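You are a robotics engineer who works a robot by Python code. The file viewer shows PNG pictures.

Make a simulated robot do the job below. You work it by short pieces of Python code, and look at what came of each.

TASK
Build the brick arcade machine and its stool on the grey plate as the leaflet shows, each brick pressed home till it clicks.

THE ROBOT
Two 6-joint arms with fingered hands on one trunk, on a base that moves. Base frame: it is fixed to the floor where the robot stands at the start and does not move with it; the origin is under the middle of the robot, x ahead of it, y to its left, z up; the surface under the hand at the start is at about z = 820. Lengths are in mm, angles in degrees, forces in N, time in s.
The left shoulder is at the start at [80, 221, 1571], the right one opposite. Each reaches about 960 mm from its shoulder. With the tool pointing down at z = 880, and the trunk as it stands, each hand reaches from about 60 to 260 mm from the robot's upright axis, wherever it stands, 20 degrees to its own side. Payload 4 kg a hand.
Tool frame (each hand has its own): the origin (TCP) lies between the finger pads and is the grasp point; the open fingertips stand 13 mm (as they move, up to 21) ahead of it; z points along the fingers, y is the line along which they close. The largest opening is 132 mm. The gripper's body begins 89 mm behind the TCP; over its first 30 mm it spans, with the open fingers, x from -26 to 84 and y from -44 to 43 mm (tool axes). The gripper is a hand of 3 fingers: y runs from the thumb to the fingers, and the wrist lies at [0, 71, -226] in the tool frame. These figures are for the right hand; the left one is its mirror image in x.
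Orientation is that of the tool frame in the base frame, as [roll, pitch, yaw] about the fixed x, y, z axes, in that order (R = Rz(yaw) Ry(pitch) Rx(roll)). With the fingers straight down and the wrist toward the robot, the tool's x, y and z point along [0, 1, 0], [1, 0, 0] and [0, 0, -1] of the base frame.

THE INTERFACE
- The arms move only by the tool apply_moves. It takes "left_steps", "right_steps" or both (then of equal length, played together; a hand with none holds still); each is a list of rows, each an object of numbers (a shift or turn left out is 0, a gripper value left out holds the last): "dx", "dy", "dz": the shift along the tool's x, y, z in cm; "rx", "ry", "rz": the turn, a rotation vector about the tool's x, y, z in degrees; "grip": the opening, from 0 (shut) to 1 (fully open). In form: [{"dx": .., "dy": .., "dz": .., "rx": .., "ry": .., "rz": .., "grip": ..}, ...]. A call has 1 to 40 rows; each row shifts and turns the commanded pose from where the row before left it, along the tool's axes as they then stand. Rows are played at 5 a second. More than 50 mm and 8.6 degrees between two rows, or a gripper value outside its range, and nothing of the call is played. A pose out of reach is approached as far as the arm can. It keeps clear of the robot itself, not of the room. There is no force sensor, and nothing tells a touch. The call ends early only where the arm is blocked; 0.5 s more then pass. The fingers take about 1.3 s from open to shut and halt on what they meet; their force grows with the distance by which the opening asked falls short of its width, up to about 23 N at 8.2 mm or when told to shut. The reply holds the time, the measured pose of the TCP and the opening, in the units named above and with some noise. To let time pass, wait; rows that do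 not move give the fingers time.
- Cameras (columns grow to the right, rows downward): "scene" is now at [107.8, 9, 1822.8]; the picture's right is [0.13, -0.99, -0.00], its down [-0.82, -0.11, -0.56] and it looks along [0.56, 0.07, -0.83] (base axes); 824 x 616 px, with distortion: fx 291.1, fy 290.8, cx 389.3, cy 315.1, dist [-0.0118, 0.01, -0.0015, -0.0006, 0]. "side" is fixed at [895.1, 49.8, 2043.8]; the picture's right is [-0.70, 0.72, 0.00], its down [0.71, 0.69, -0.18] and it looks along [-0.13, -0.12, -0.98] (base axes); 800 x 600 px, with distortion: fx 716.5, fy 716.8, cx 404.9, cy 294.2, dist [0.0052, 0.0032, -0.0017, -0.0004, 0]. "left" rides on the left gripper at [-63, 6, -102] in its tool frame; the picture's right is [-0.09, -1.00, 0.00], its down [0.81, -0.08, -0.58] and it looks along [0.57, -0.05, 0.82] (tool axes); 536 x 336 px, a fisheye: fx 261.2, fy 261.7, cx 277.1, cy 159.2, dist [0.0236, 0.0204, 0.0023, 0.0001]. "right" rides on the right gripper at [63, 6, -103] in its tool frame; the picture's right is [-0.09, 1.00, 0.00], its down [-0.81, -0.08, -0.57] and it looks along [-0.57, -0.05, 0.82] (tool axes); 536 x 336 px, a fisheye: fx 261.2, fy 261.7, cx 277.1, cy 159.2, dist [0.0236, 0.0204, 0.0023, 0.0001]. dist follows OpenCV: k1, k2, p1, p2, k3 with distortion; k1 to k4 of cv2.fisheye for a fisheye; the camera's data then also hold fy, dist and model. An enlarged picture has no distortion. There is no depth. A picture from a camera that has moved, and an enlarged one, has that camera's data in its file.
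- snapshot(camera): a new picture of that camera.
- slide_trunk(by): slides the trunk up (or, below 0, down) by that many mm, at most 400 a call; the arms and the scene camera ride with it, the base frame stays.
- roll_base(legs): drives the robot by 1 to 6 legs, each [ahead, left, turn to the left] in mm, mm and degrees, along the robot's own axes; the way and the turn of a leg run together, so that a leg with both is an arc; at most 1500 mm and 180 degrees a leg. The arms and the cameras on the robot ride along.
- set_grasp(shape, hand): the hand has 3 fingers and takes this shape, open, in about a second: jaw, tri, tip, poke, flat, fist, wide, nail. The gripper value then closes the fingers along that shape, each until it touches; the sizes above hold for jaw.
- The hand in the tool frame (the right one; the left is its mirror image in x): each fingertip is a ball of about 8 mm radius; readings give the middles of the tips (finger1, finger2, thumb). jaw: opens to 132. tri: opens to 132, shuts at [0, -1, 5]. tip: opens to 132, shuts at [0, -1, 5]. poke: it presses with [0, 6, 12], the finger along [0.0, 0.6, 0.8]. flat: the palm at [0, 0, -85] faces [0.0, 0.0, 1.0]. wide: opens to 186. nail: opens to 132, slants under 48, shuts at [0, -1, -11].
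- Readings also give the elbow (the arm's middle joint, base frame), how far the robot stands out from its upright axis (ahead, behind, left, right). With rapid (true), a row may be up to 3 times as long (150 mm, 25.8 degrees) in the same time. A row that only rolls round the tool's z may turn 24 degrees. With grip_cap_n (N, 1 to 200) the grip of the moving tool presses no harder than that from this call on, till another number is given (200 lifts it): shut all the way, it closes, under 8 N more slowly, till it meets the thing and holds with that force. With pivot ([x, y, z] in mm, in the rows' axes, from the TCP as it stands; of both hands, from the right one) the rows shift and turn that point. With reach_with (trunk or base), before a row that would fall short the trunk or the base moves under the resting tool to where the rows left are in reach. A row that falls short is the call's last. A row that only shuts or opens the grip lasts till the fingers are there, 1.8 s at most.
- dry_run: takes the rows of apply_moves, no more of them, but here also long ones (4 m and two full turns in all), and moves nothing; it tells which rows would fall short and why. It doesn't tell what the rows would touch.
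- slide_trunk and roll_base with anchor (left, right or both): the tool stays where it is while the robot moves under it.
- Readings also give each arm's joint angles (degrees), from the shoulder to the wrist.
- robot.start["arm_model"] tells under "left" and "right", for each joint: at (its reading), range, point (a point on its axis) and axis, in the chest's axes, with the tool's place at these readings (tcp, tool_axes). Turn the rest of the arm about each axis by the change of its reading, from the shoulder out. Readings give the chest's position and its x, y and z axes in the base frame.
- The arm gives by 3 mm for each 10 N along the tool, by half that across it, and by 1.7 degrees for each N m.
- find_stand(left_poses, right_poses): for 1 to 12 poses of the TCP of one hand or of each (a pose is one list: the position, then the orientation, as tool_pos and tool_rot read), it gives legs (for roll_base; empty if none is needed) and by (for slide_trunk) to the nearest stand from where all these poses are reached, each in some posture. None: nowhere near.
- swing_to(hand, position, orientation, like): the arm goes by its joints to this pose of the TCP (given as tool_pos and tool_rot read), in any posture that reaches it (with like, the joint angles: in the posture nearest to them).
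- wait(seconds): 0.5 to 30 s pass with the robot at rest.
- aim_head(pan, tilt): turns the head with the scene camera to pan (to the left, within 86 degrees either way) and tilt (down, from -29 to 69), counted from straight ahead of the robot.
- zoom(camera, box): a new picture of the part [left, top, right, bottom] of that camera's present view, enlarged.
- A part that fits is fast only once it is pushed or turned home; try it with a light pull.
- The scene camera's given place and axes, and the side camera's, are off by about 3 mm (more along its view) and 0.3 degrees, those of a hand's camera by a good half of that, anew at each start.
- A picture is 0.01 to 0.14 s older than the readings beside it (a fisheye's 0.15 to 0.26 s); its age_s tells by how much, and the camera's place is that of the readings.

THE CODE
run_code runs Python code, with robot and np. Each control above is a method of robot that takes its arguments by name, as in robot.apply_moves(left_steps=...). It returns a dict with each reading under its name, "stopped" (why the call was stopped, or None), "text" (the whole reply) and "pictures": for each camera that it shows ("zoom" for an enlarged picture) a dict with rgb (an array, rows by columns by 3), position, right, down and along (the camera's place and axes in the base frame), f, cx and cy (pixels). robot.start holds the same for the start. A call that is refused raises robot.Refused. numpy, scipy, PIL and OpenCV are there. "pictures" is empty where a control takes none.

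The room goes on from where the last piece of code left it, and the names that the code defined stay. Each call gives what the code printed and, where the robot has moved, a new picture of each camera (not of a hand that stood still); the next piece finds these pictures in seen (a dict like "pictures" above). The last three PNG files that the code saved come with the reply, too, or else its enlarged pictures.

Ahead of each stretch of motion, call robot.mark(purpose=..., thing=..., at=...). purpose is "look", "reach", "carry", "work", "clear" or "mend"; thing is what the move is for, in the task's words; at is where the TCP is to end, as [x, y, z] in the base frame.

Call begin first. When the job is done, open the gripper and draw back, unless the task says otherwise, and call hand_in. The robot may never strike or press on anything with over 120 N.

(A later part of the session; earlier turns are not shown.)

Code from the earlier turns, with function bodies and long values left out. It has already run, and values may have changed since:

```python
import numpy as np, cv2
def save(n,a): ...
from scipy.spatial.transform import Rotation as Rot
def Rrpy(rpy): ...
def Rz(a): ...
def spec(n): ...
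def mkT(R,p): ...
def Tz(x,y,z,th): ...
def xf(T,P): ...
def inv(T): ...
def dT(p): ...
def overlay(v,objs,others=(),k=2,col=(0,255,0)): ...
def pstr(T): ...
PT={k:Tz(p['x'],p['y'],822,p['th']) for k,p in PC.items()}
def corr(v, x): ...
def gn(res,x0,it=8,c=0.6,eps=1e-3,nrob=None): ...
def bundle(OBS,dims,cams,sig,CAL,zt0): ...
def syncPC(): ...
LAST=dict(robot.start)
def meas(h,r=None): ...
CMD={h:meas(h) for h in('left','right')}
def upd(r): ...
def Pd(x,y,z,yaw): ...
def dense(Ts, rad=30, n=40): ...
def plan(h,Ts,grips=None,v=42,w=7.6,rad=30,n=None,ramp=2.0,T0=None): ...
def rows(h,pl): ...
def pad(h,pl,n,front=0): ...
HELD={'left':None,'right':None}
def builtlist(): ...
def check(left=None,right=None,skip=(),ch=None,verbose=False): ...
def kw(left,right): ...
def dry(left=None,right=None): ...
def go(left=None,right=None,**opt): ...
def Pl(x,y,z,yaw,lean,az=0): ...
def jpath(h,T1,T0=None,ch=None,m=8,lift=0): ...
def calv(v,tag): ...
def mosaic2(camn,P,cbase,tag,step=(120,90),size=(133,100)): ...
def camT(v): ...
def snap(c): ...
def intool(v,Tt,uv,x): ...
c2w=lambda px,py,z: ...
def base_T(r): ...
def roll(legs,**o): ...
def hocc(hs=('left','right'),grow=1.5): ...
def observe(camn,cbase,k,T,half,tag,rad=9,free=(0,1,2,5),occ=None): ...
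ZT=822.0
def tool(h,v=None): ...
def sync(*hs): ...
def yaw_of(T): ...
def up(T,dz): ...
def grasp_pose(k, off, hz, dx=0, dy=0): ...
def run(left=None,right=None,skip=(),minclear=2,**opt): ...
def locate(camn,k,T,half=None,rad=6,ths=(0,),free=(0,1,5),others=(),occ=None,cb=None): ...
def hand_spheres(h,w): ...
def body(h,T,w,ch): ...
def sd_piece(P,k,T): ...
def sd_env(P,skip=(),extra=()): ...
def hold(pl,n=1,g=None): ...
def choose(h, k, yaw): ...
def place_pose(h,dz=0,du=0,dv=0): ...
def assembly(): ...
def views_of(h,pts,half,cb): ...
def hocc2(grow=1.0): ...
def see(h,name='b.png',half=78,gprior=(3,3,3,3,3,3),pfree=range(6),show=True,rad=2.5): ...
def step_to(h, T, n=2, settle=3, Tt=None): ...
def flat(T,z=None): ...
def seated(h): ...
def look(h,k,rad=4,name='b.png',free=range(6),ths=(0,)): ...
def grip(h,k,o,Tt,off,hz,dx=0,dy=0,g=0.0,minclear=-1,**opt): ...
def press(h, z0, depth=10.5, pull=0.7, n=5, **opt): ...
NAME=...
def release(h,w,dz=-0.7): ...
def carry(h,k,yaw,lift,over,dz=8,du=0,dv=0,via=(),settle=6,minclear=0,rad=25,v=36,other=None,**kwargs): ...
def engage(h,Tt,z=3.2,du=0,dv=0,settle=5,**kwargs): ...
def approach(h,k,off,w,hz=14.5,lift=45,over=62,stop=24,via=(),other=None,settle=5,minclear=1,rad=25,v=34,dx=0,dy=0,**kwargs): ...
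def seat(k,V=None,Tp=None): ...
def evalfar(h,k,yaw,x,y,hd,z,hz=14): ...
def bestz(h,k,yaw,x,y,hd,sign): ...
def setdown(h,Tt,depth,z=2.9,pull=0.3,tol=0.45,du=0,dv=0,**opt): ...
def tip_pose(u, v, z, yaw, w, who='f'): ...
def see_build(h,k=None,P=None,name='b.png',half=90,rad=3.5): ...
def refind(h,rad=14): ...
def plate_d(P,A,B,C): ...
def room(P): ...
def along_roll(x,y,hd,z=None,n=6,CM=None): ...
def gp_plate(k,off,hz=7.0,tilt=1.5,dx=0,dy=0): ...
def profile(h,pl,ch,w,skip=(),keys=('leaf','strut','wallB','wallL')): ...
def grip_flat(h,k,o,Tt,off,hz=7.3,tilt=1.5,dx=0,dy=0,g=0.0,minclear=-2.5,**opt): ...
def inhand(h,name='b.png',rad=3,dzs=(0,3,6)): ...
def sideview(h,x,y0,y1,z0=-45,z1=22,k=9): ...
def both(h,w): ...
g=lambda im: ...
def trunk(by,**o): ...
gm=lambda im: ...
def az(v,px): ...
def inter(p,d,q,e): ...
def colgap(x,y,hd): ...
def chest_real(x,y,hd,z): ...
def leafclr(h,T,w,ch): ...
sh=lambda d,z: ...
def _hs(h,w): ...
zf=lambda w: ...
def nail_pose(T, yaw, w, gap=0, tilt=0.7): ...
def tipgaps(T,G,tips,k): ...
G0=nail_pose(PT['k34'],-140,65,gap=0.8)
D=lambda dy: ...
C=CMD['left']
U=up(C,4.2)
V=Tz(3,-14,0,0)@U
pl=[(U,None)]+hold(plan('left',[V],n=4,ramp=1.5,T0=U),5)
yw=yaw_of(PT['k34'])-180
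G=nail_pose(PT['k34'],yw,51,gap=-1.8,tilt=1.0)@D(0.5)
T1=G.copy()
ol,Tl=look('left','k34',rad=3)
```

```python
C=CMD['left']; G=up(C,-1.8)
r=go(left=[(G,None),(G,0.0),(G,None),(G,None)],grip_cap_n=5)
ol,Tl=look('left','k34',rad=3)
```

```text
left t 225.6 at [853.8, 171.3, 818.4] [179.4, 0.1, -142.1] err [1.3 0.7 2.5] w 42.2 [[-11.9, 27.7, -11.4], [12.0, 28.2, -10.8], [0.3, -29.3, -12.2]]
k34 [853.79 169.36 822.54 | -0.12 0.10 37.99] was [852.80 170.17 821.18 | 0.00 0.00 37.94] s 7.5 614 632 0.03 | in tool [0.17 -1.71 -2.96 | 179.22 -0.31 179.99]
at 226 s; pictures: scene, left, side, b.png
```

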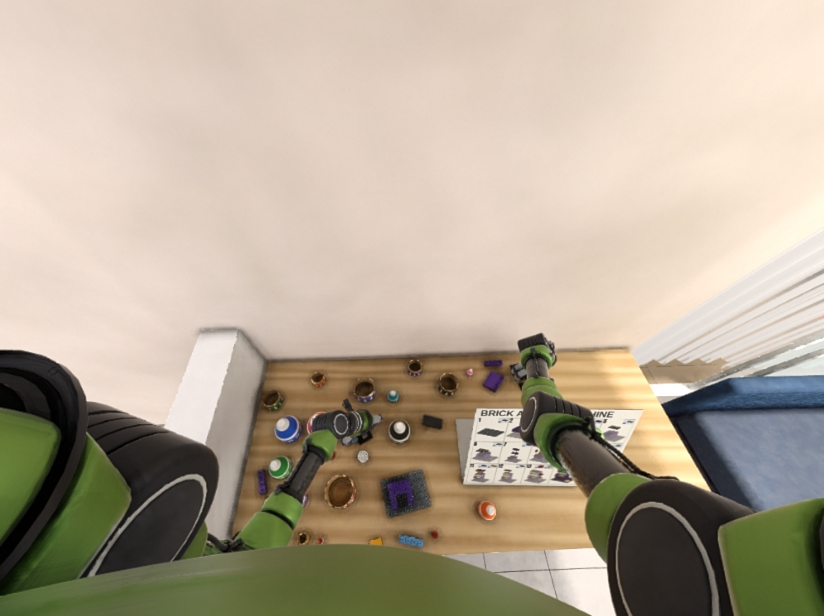

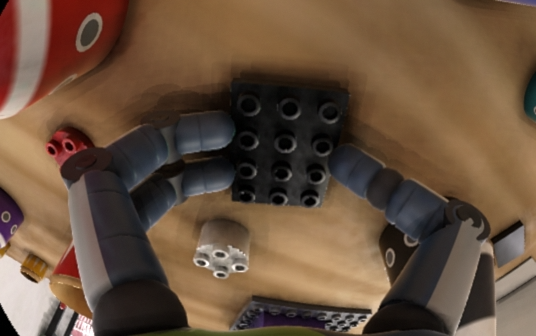

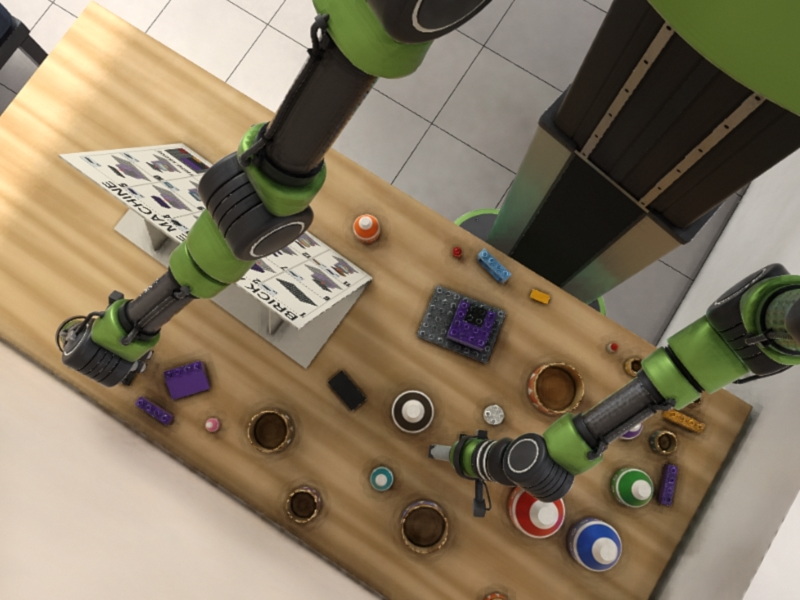

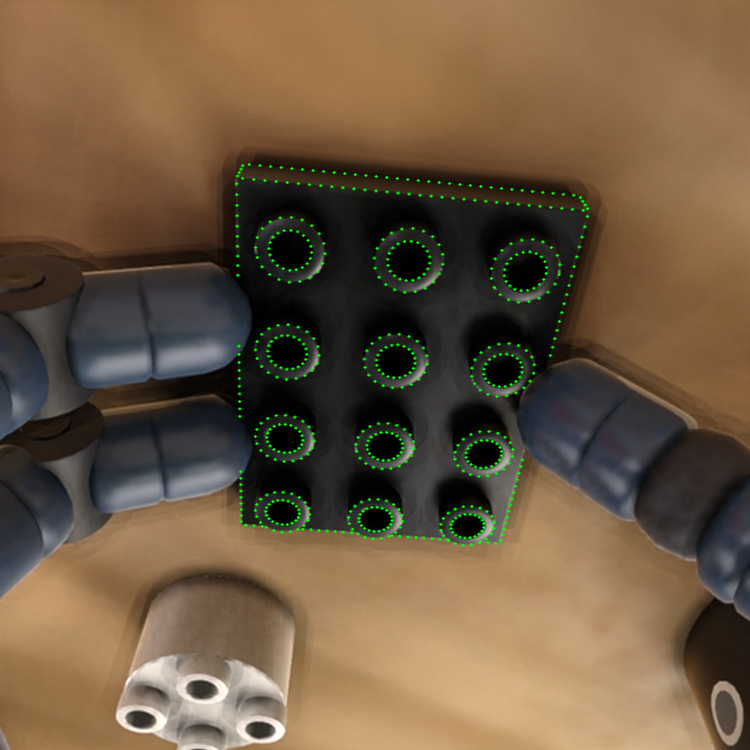

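```python
C=CMD['left']; HELD['left']=('k34',inv(Tl)@ol['T'])
robot.mark(purpose='carry',thing=NAME['k34'],at=up(C,18)[:3,3].round().tolist())
r=go(left=[(up(C,8),None),(up(C,16),None),(up(C,18),None),(up(C,18),None)])
G=inhand('left',dzs=(0,4,8,12,16))
```

```text
left t 227.0 at [852.8, 170.7, 834.3] [179.3, 0.1, -142.1] err [0.3 0.1 0.4] w 20.4 [[-12.4, 18.4, -10.3], [12.1, 17.6, -11.0], [0.2, -18.8, -11.9]]
in hand [0.49 -1.73 12.75 | 179.53 -0.44 -179.97] was [0.17 -1.71 -2.96 | 179.22 -0.31 179.99] world [854.21 169.81 820.91 | 0.33 0.31 37.87] 7.2 458 482 0.02
at 228 s; pictures: scene, left, side, b.png
```

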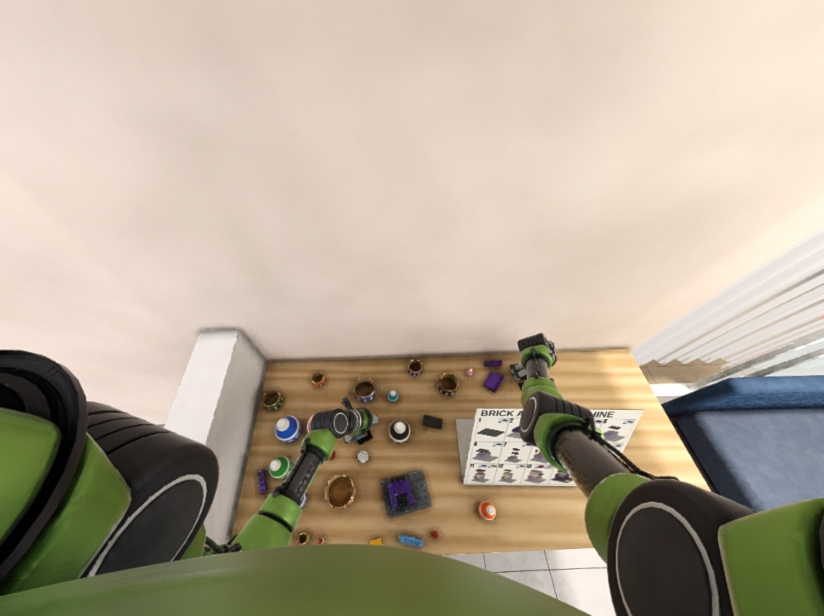

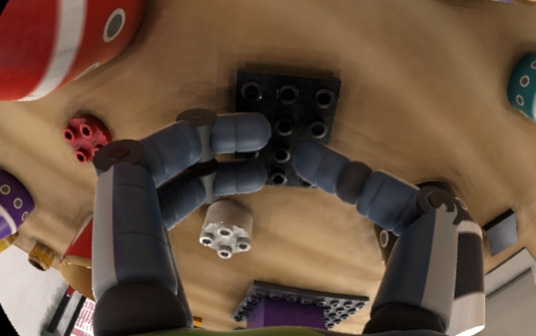

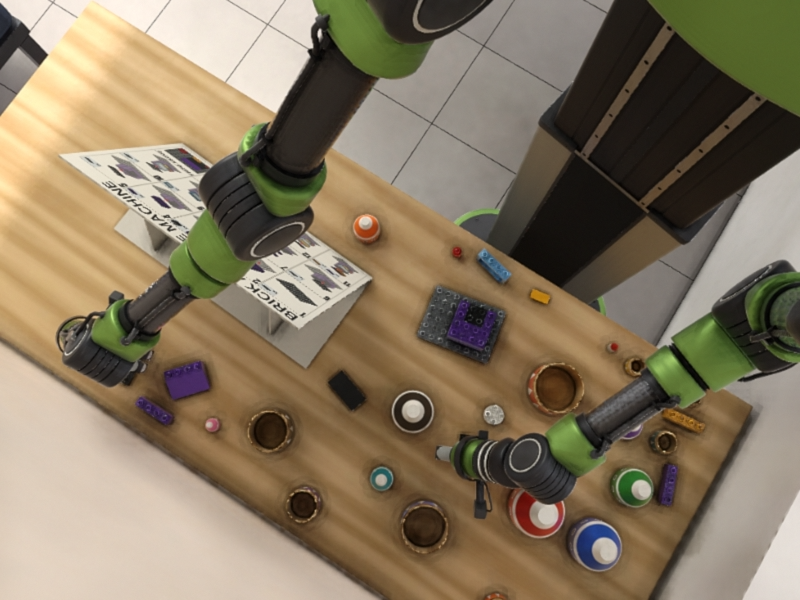

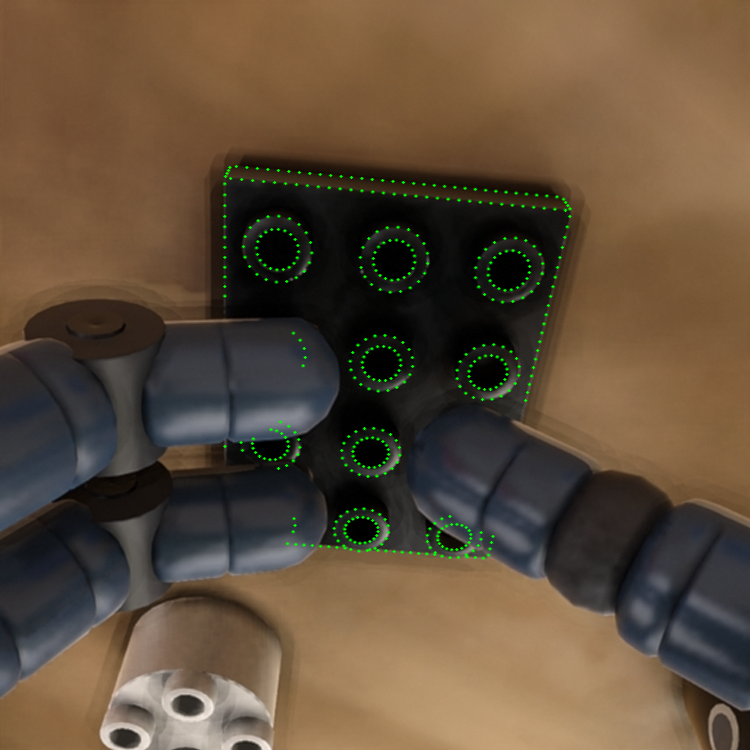

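```python
PT['k34']=flat(tool('left')@G,822); HELD['left']=None
C=CMD['left']; G1=up(C,-18+1.8)@D(-0.8); G2=up(G1,-6.5)
robot.mark(purpose='mend',thing=NAME['k34'],at=G1[:3,3].round().tolist())
r=go(left=[(C,51/132)]+hold(plan('left',[G1],n=3,ramp=1),3),grip_cap_n=200)
ol,Tl=look('left','k34',rad=3,name=None)
r=go(left=[(up(G1,-3.5),None),(G2,0.0),(G2,0.0),(G2,None),(G2,None),(G2,None)])
ol,Tl=look('left','k34',rad=3)
```

```text
left t 229.8 at [852.6, 169.0, 820.0] [179.4, 0.2, -142.2] err [-0.4 -0.9  2.3] w 50.8 [[-11.9, 34.4, -9.3], [12.1, 33.0, -9.0], [-0.4, -34.1, -10.4]]
k34 [854.75 171.05 821.69 | -0.16 -0.06 38.06] was [854.20 169.72 822.00 | 0.00 0.00 37.87] s 7.5 642 657 0.01 | in tool [-0.76 -1.08 -1.07 | 179.23 -0.13 179.92]
left t 231.1 at [855.2, 167.6, 817.5] [179.8, 0.2, -142.1] err [ 2.2 -2.3  6.3] w 44.4 [[-11.7, 29.0, -11.2], [12.5, 28.1, -10.5], [0.4, -30.9, -14.7]]
k34 [856.84 167.02 822.16 | -0.07 0.10 37.97] was [854.20 169.72 822.00 | 0.00 0.00 37.87] s 5.6 628 643 0.01 | in tool [-0.33 -1.97 -4.52 | 179.66 -0.31 179.99]
at 231 s; pictures: scene, left, side, b.png
```

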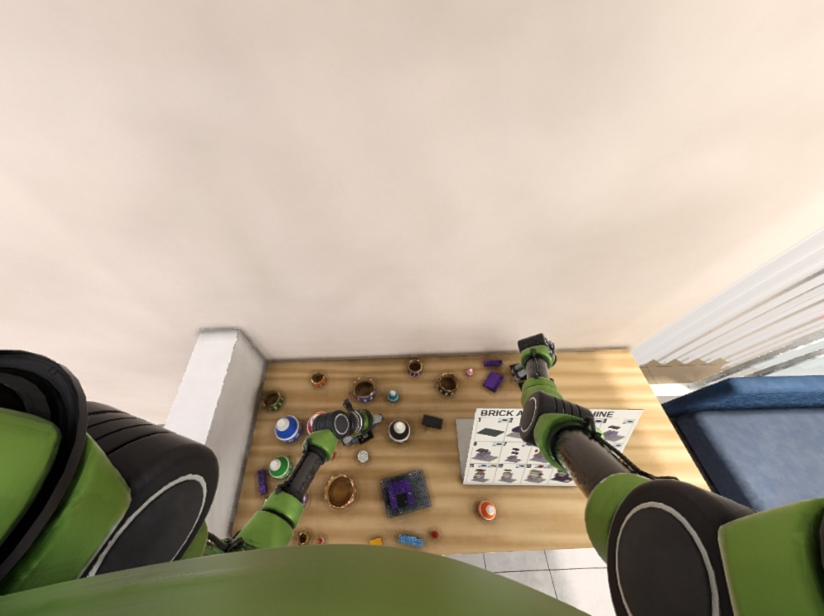

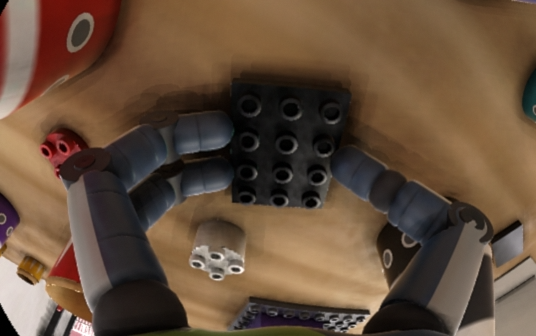

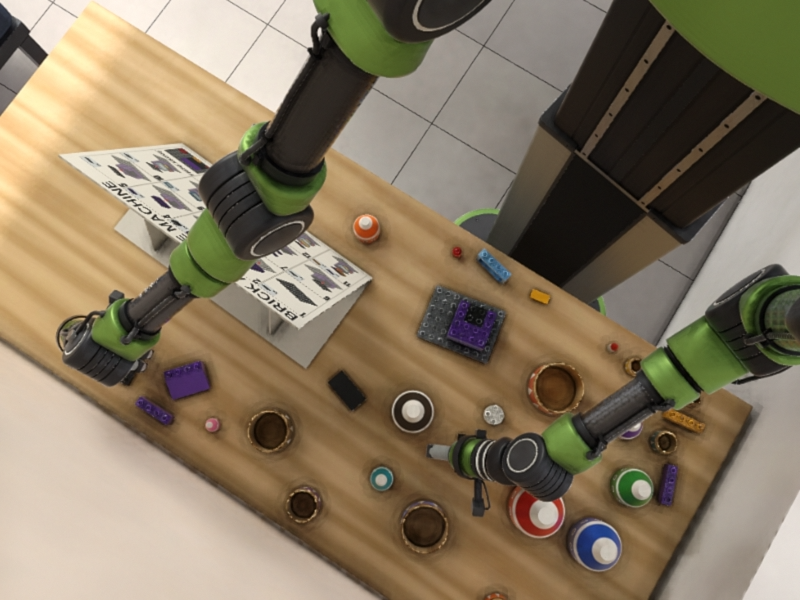

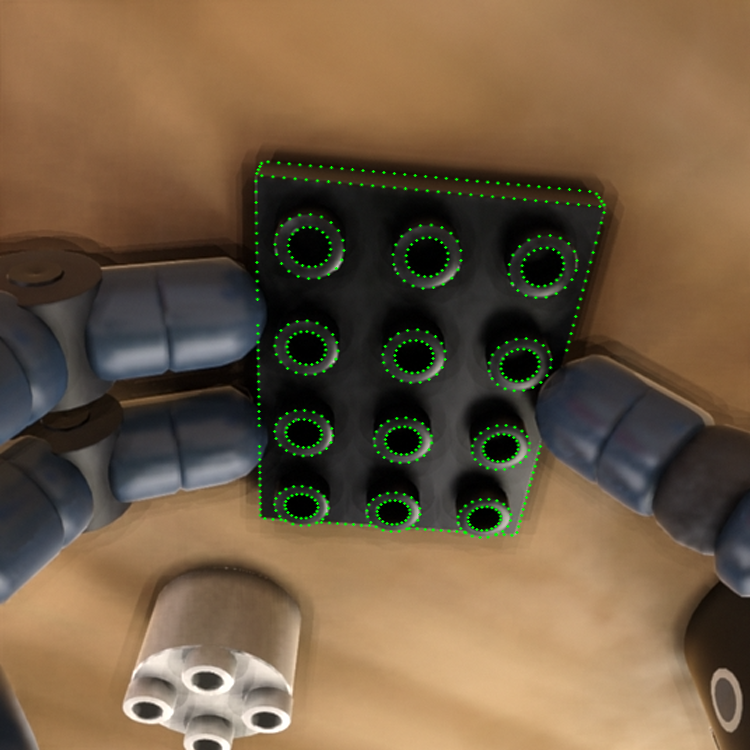

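```python
C=CMD['left']; th=np.array([0,-30.9,-14.0])
def about(T,p,rv): return T@mkT(np.eye(3),p)@mkT(Rot.from_rotvec(np.radians(rv)).as_matrix(),[0,0,0])@mkT(np.eye(3),-np.array(p))
A=up(C,2.5)
W=[about(up(C,1.0),th,[-1.5,0,0]),about(A,th,[-4,0,0]),about(A,th,[-7,0,0]),about(A,th,[-9,0,0])]
print([xf(T,[0,28.5,-11]).round(1) for T in W])
robot.mark(purpose='work',thing=NAME['k34'],at=W[-1][:3,3].round().tolist())
r=run(left=[(C,40/132),(C,None)]+hold([(T,None) for T in W],5),skip=('k34',),minclear=2,grip_cap_n=4)
PT['k34']=flat(ol['T'],822)
cb=snap('left'); Tl=tool('left',cb); best=None
for a in(0,4,8):
    T0=about(PT['k34'],[0,-23.8,0],[a,0,0]); oo=locate('left','k34',T0,rad=3,free=range(6),occ=hocc2(),cb=cb); print(a,pstr(oo['T']),oo['inf']['n'])
    if best is None or oo['inf']['n']>best['inf']['n']: best=oo
ol=best; print('in tool',pstr(inv(Tl)@ol['T'])); save('b.png',overlay(ol['v'],[('k34',ol['T'])],k=1.4))
```

```text
[array([835.6, 192.3, 825.2]), array([835.6, 192.3, 829.3]), array([835.7, 192.1, 832.4]), array([835.8, 191.9, 834.5])]
{'left': {'n': 11, 'clear': (20.0, 'doll5', 'fing', 0), 'margin': (42, 5), 'jump': 6, 'q': [-17, -19, 88, 24, -47, 130]}, 'arms': 344} 
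left t 233.5 at [854.4, 171.8, 821.9] [171.0, 0.2, -142.2] err [2.5 0.5 3.2] w 41.5 [[-11.9, 28.0, -10.6], [12.5, 28.1, -10.5], [0.1, -30.5, -13.7]]
0 [855.47 171.01 822.11 | 4.00 0.14 37.87] 604
4 [855.41 171.02 822.06 | 4.10 0.20 37.84] 606
8 [855.43 171.03 822.05 | 4.10 0.18 37.86] 601
in tool [-0.23 -1.26 -1.38 | 175.00 -0.33 -180.00]
at 234 s; pictures: scene, left, side, b.png
```

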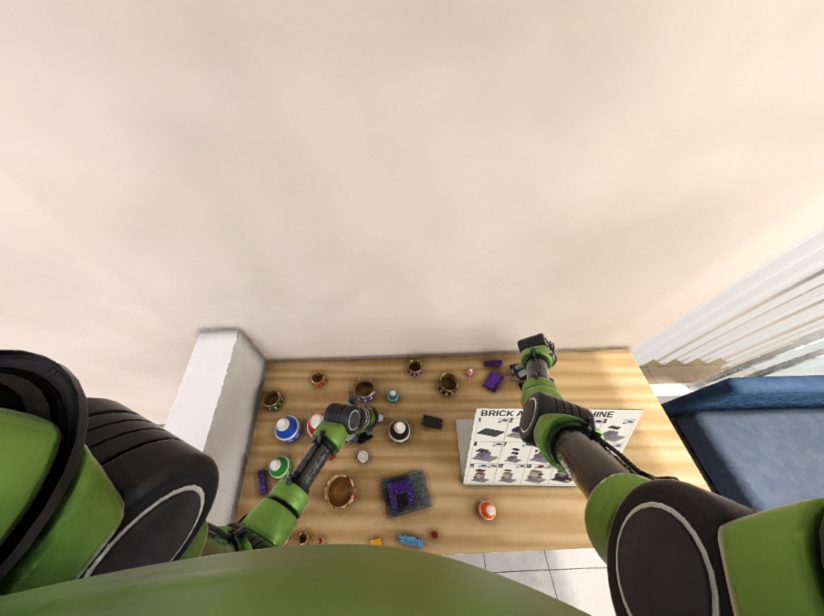

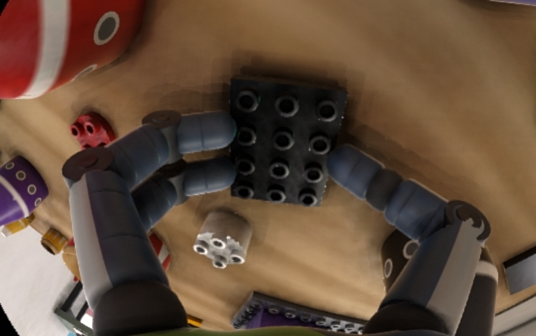

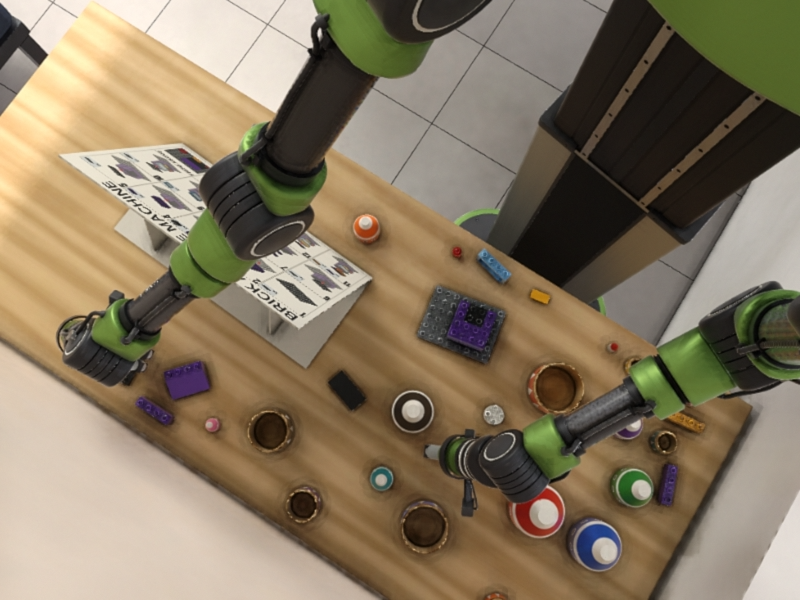

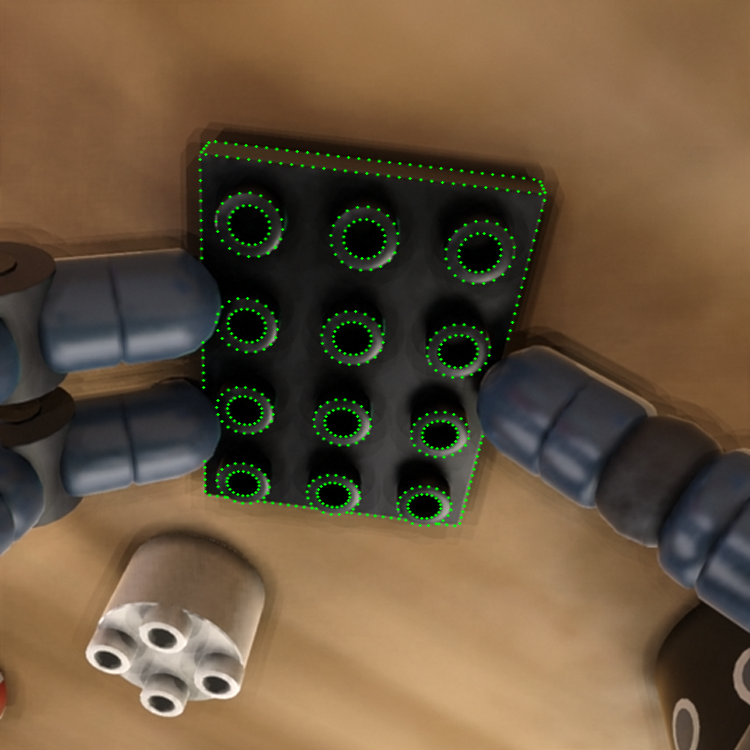

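```python
def inplate(h,T,Tt): return xf(inv(T)@Tt,np.array(LAST[h+'_fingertips'])).round(1)
print(inplate('left',ol['T'],Tl))
ow=locate('left','w22',PT['w22'],rad=4,free=(0,1,2,5),occ=hocc2(),cb=cb); print('w22',pstr(ow['T']),ow['inf']['n'],ow['inf']['med'])
print('plate edges z',xf(ol['T'],[(0,-23.8,0),(0,23.8,0)]).round(2))
r=upd(robot.wait(seconds=1.5)); print(r['left_gripper_width'],r['left_fingertips'])
cb=snap('left'); Tl=tool('left',cb); ol=locate('left','k34',ol['T'],rad=2,free=range(6),occ=hocc2(),cb=cb); print(pstr(ol['T']),'in tool',pstr(inv(Tl)@ol['T'])); print(inplate('left',ol['T'],Tl))
z=robot.zoom(camera='left',box=[205,95,285,200])['pictures']['zoom']['rgb']; z2=robot.zoom(camera='left',box=[290,110,370,200])['pictures']['zoom']['rgb']
save('b.png',np.hstack([g(z),g(z2)]) if 0 else np.hstack([cv2.resize(gm(z),None,fx=1.4,fy=1.4),cv2.resize(gm(z2),None,fx=1.4,fy=1.4)]))
```

```text
[[ 11.6  28.3  11.8]
 [-12.8  28.5  11.6]
 [ -0.4 -30.2   9.7]]
w22 [783.48 151.10 820.68 | 0.00 0.00 -100.23] 226 0.03
plate edges z [[869.97 152.27 820.36]
 [840.85 189.77 823.76]]
41.3 [[-11.9, 28.0, -10.6], [12.5, 28.1, -10.5], [0.1, -30.5, -13.7]]
[855.56 171.05 822.11 | 4.05 0.09 37.83] in tool [-0.28 -1.27 -1.43 | 174.96 -0.23 179.98]
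[[ 11.6  28.3  11.7]
 [-12.8  28.5  11.6]
 [ -0.4 -30.2   9.6]]
at 235 s; pictures: scene, side, b.png
```

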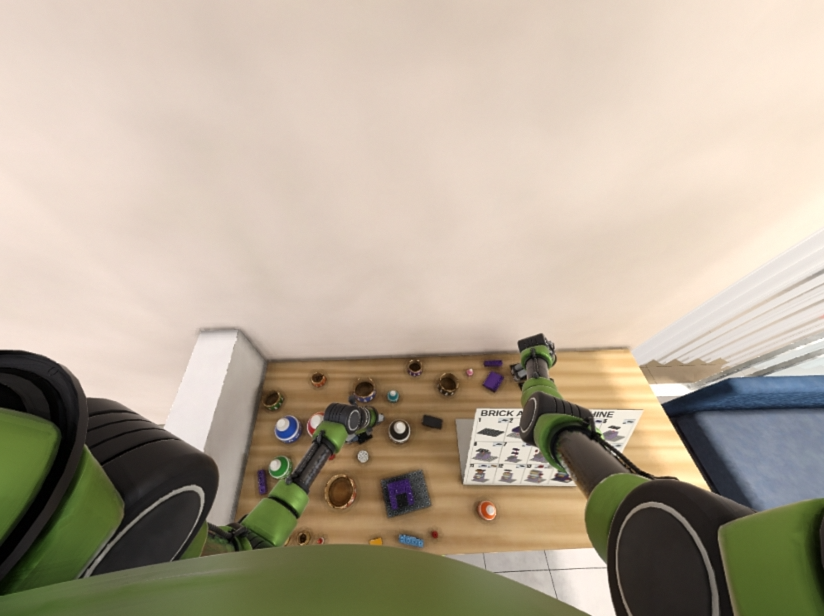

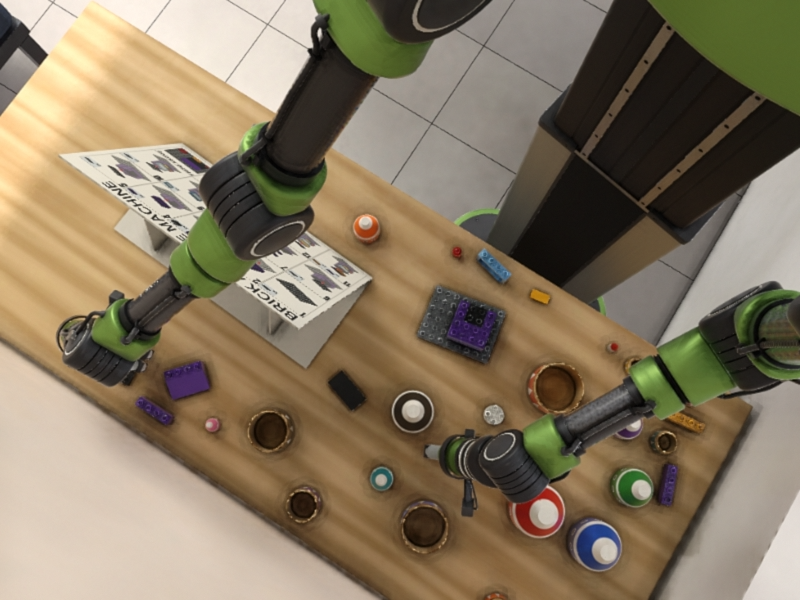

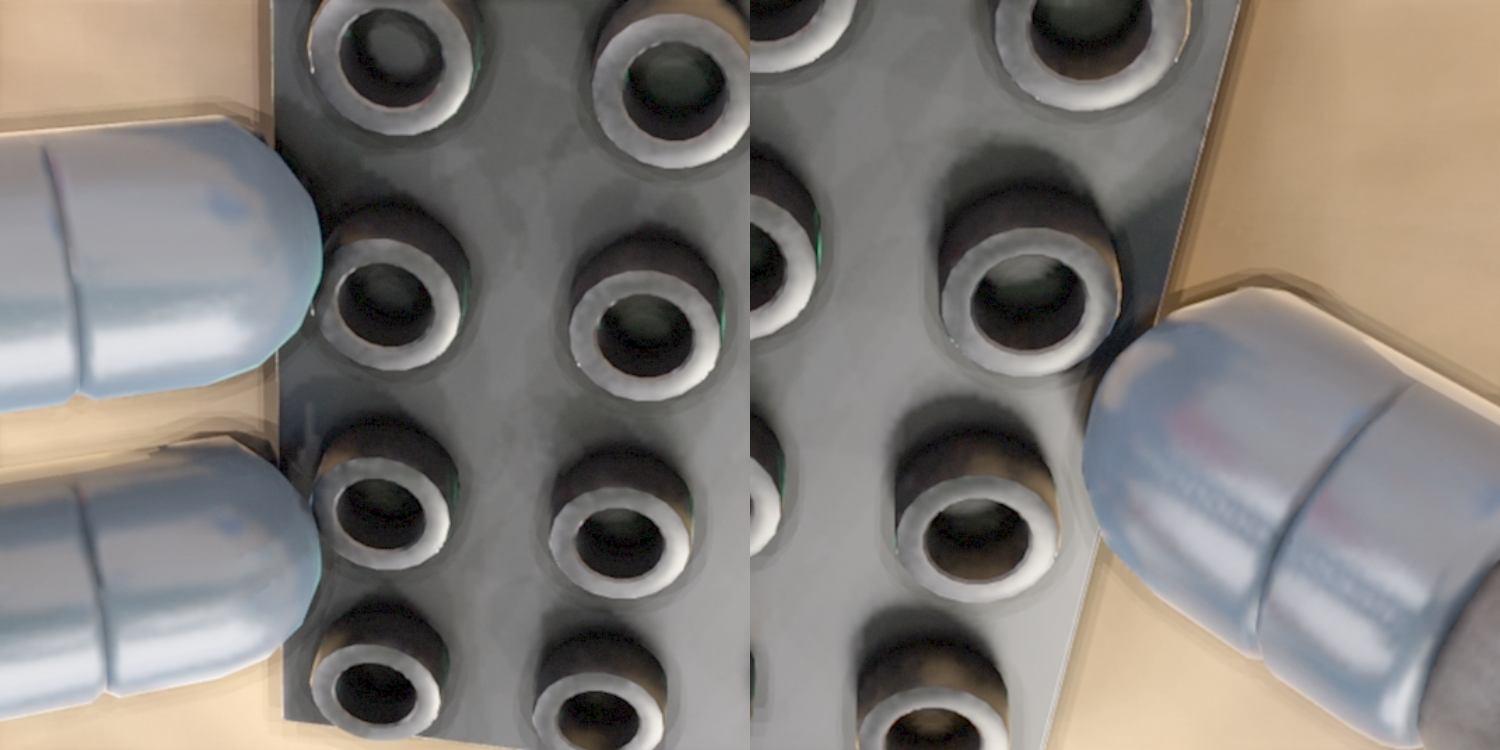

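```python
PT['k34']=flat(ol['T'],820.7); CMD['left']=CMD['left']; P=PT['k34']
# commanded pose lies 3.2 mm under the real one (thumb pressing); work from the commanded frame's offset
yw=yaw_of(P)-180; G=Pd(P[0,3],P[1,3],P[2,3]+1.0,yw)@mkT(Rrpy([-1.2,0,0]),[-8,-0.8,0])
off=Tl[:3,3]-meas('left')[:3,3]; G[:3,3]-=off*[1,1,0]; print(off,pstr(G),pstr(CMD['left']))
C=CMD['left']; M=about(up(C,2),th,[5,0,0])
pl=[(M,44/132),(M,50/132)]+hold(plan('left',[G],n=4,ramp=1.2,T0=M),5)
robot.mark(purpose='mend',thing=NAME['k34'],at=G[:3,3].round().tolist())
r=run(left=pl,skip=('k34',),minclear=2)
ol,Tl=look('left','k34',rad=4); print(inplate('left',ol['T'],Tl))
```

```text
[ 0.03966495  0.2519933  -1.00663577] [862.33 175.07 821.70 | 178.80 0.00 -142.17] [851.92 171.29 818.71 | 170.00 0.00 -142.06]
{'left': {'n': 11, 'clear': (10.2, 'doll5', 'fing', 5), 'margin': (45, 3), 'jump': 3, 'q': [-10, -21, 88, 39, -45, 113]}, 'arms': 359} 
left t 238.5 at [863.7, 175.2, 824.3] [179.1, 0.1, -142.2] err [1.4 0.1 2.6] w 49.5 [[-12.0, 33.6, -8.5], [11.9, 32.7, -9.2], [0.6, -33.7, -11.2]]
k34 [853.54 171.74 821.71 | -0.27 0.03 38.06] was [855.56 171.05 820.70 | 0.00 0.00 37.83] s 7.1 623 644 0.02 | in tool [9.67 2.23 1.94 | 178.88 -0.19 179.77]
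[[ 21.8  31.1  11.1]
 [ -2.1  30.3  11.7]
 [  8.9 -36.2  12.5]]
at 239 s; pictures: scene, left, side, b.png
```

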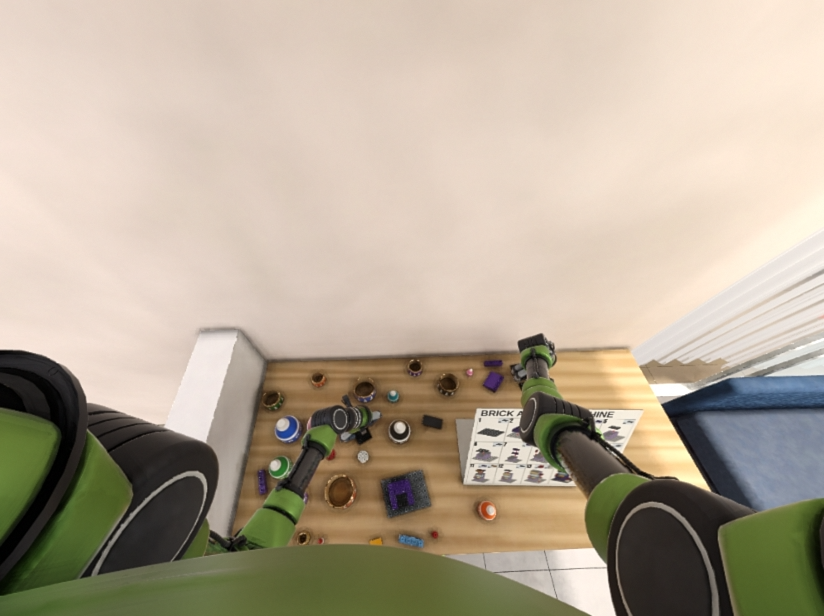

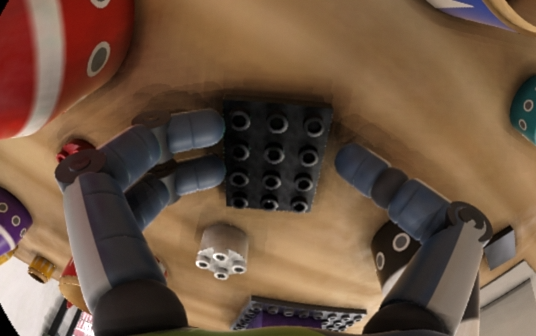

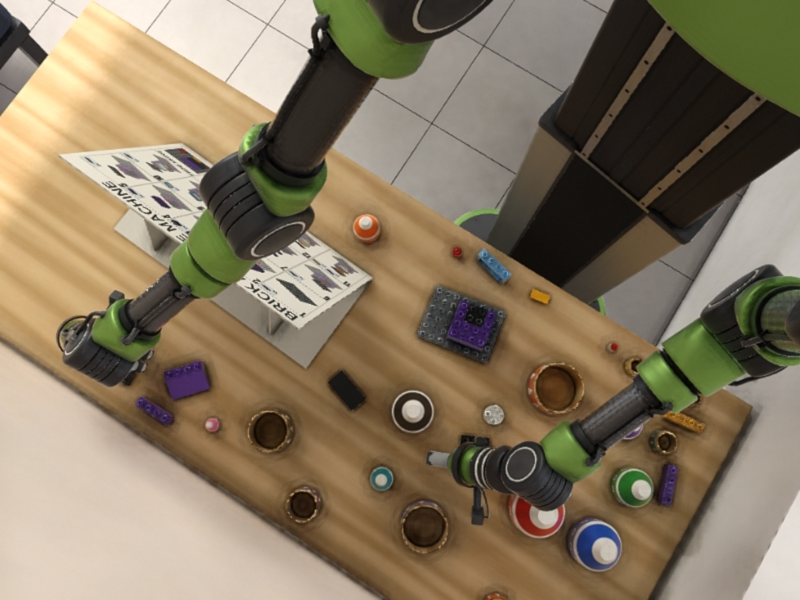

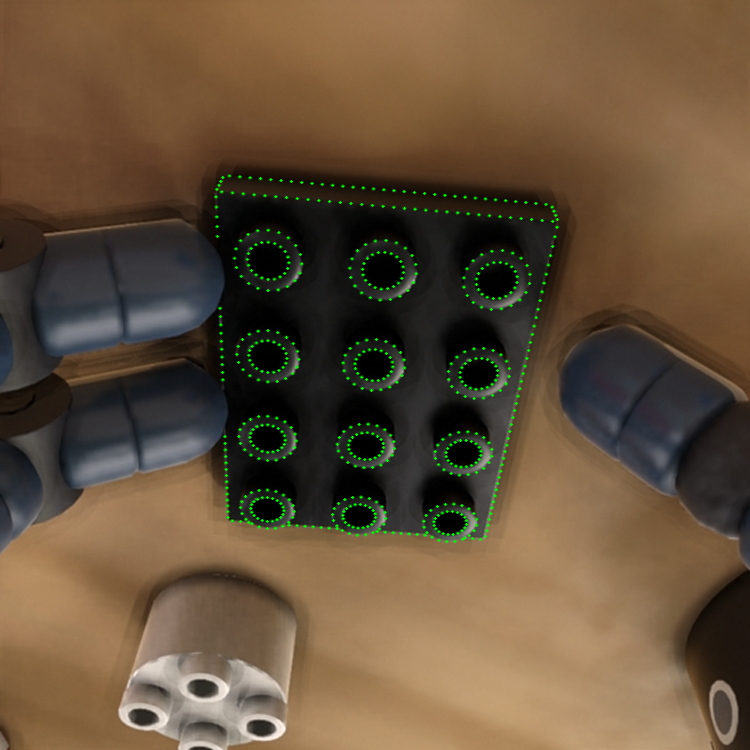

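```python
C=CMD['left']; G=up(C,-2.0)@mkT(np.eye(3),[1.3,2.2,0])
r=go(left=[(G,None),(G,None),(G,34/132),(G,None),(G,None)],grip_cap_n=3)
PT['k34']=flat(ol['T'],ol['T'][2,3]); ol,Tl=look('left','k34',rad=3); print(inplate('left',ol['T'],Tl))
```

```text
left t 240.2 at [861.3, 176.3, 822.1] [179.1, 0.2, -142.2] err [1.3 0.3 2.4] w 38.3 [[-12.3, 28.1, -11.1], [12.4, 28.0, -10.7], [0.4, -27.2, -12.5]]
k34 [855.06 172.10 821.70 | -0.21 0.13 38.03] was [853.54 171.74 821.71 | 0.00 0.00 38.06] s 7.4 582 599 0.01 | in tool [8.23 -0.58 0.38 | 178.90 -0.39 179.75]
[[ 20.6  28.4  12.2]
 [ -4.1  28.4  11.6]
 [  7.6 -26.9  12.4]]
at 240 s; pictures: scene, left, side, b.png
```

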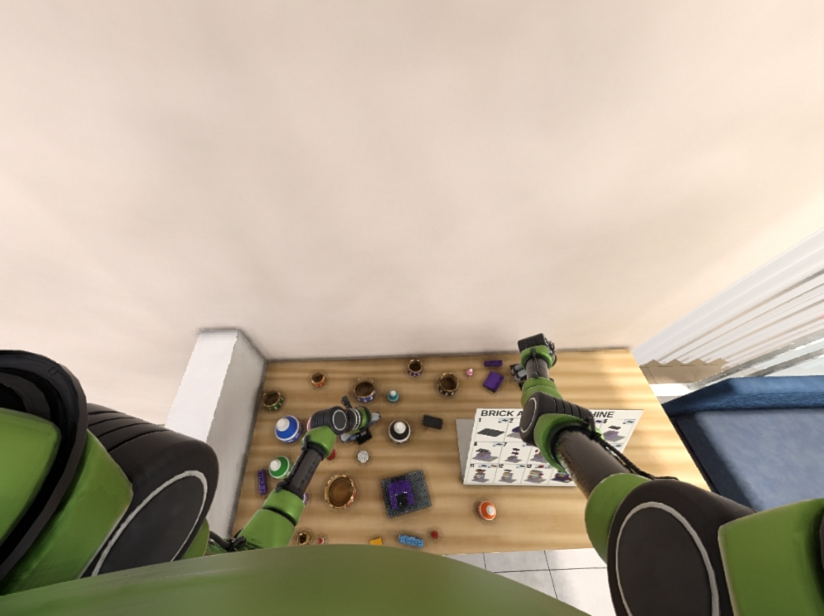

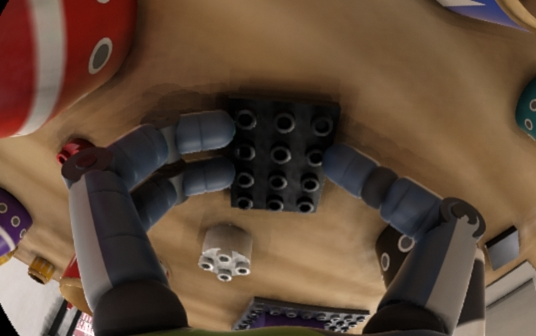

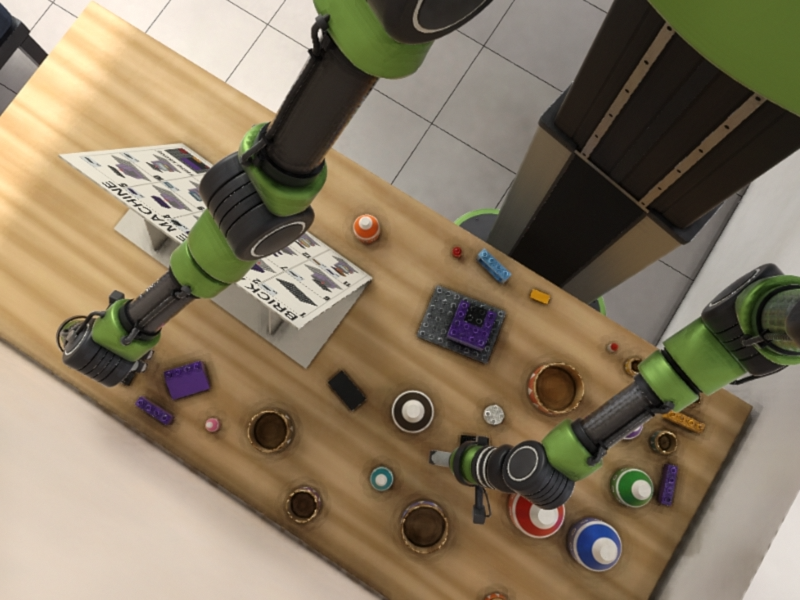

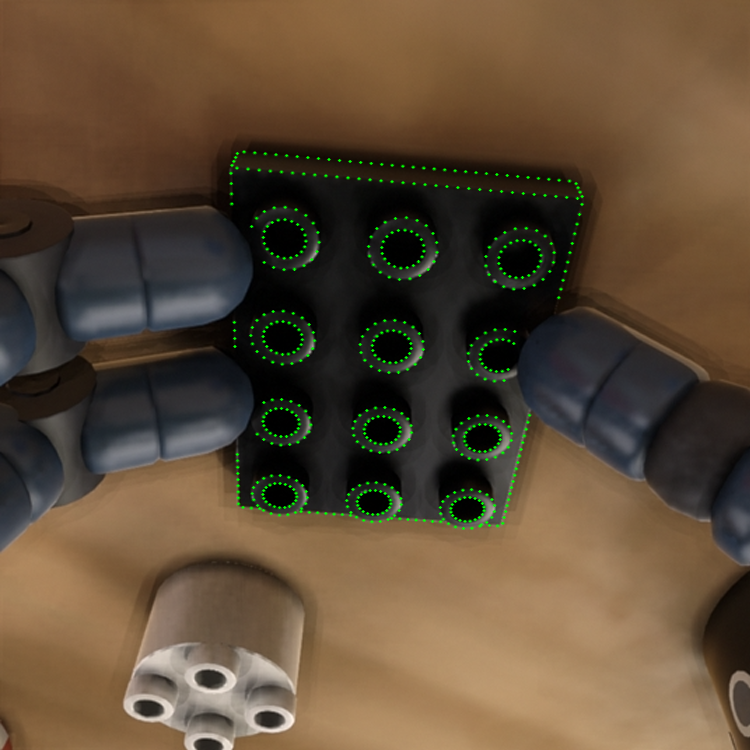

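```python
C=CMD['left']; HELD['left']=('k34',inv(Tl)@ol['T'])
robot.mark(purpose='carry',thing=NAME['k34'],at=up(C,10)[:3,3].round().tolist())
r=go(left=[(up(C,3),None),(up(C,7),None),(up(C,10),None),(up(C,10),None),(up(C,10),None),(up(C,10),None)])
def findheld(h,name='b.png',cands=None):
    k,G=HELD[h]; cb=snap(h); Tt=tool(h,cb); nx,ny,_,_=spec(k); T0=Tt@G; best=None; dz=T0[2,3]-ZT
    C=[T0,up(T0,-2),flat(T0,821.7)]
    if dz<25:
        for ax,hw in((0,ny*8),(1,nx*8)):
            for s in(-1,1):
                p=np.zeros(3); p[1-ax]=s*hw; rv=np.zeros(3); rv[ax]=np.degrees(np.arcsin(min(0.9,dz/(2*hw))))*s*(1 if ax==0 else -1); C.append(about(T0,p,rv))
    for T in C:
        o=locate(h,k,T,rad=2.5,free=range(6),occ=hocc2(),cb=cb)
        if best is None or o['inf']['n']>best['inf']['n']: best=o
    o=best; print('in hand',pstr(inv(Tt)@o['T']),'was',pstr(G),'world',pstr(o['T']),o['inf']['n'],o['inf']['nvis'],o['inf']['med']); print(inplate(h,o['T'],Tt).tolist())
    save(name,overlay(o['v'],[(k,o['T'])],k=1.4)); return o,Tt
ol,Tl=findheld('left')
```

```text
left t 241.5 at [860.4, 176.5, 830.7] [179.1, 0.2, -142.2] err [0.4 0.5 1. ] w 34.5 [[-10.8, 25.0, -11.7], [12.4, 25.1, -9.6], [-0.6, -26.1, -12.2]]
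in hand [8.06 -2.21 9.54 | 179.00 -0.55 179.82] was [8.23 -0.58 0.38 | 178.90 -0.39 179.75] world [855.50 171.12 821.25 | -0.09 0.39 37.90] 585 600 0.02
[[18.7, 26.8, 21.9], [-4.4, 27.0, 19.6], [8.4, -24.3, 21.4]]
at 242 s; pictures: scene, left, side, b.png
```

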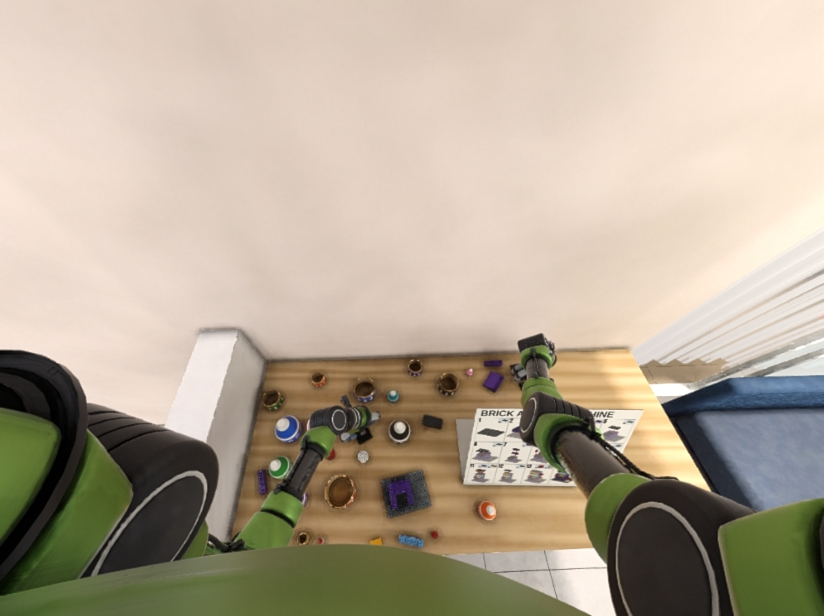

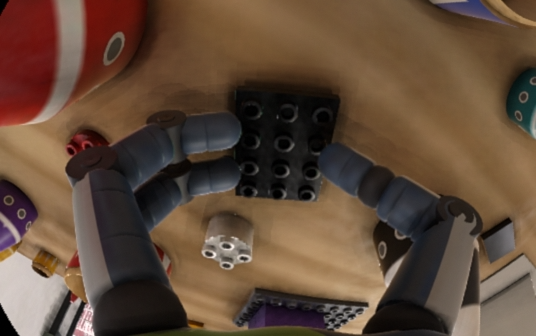

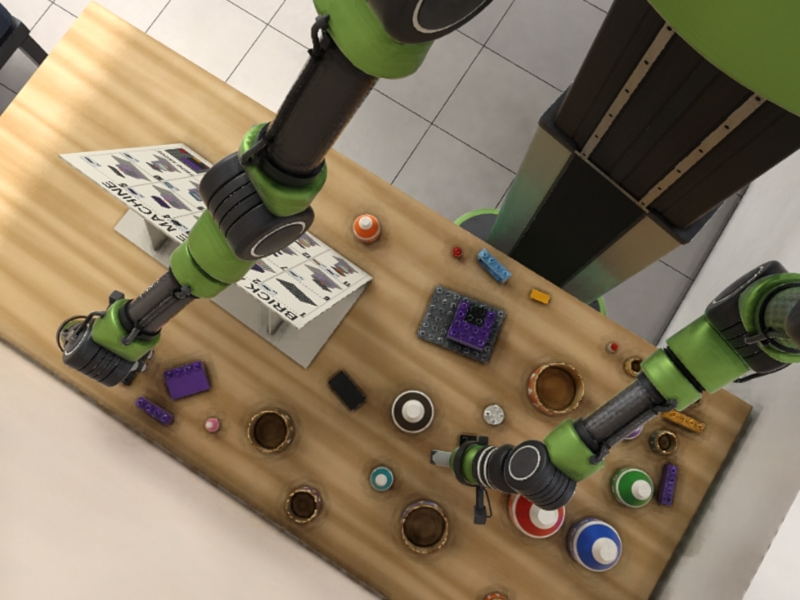

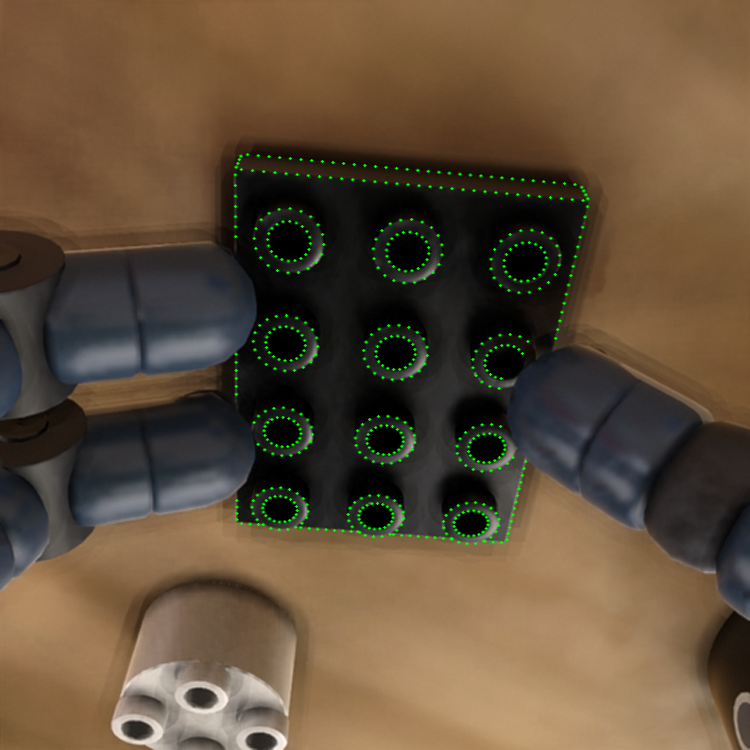

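```python
HELD['left']=None; PT['k34']=flat(ol['T'],ol['T'][2,3]); C=CMD['left']; Gh=inv(Tl)@ol['T']
G=C@mkT(Rrpy([0.4,0,0]),Gh[:3,3]-[0,-0.6,-0.2]); print(pstr(G))
robot.mark(purpose='mend',thing=NAME['k34'],at=G[:3,3].round().tolist())
T1=G.copy(); T1[2,3]=C[2,3]
r=run(left=[(C,49/132)]+hold(plan('left',[T1,G],n=4,ramp=1.2,rad=3),5),skip=('k34',),minclear=2,grip_cap_n=14)
ol,Tl=look('left','k34',rad=3); print(inplate('left',ol['T'],Tl))
```

```text
[854.46 169.97 819.97 | 179.20 0.00 -142.17]
{'left': {'n': 10, 'clear': (12.0, 'doll5', 'fing', 0), 'margin': (44, 0), 'jump': 1, 'q': [-11, -22, 88, 40, -43, 113]}, 'arms': 369} 
left t 244.1 at [855.5, 170.9, 821.6] [179.5, -0.1, -142.3] err [1.  0.9 1.6] w 49.0 [[-12.5, 32.6, -9.5], [12.5, 32.5, -9.8], [0.3, -33.0, -12.1]]
k34 [855.84 171.52 822.06 | -0.18 0.02 37.87] was [855.50 171.12 821.25 | 0.00 0.00 37.90] s 7.4 644 659 0.02 | in tool [-0.21 -0.55 -0.06 | 179.34 0.12 179.83]
[[ 12.4  33.    9.8]
 [-12.6  33.   10.2]
 [ -0.6 -32.6  11.7]]
at 244 s; pictures: scene, left, side, b.png
```

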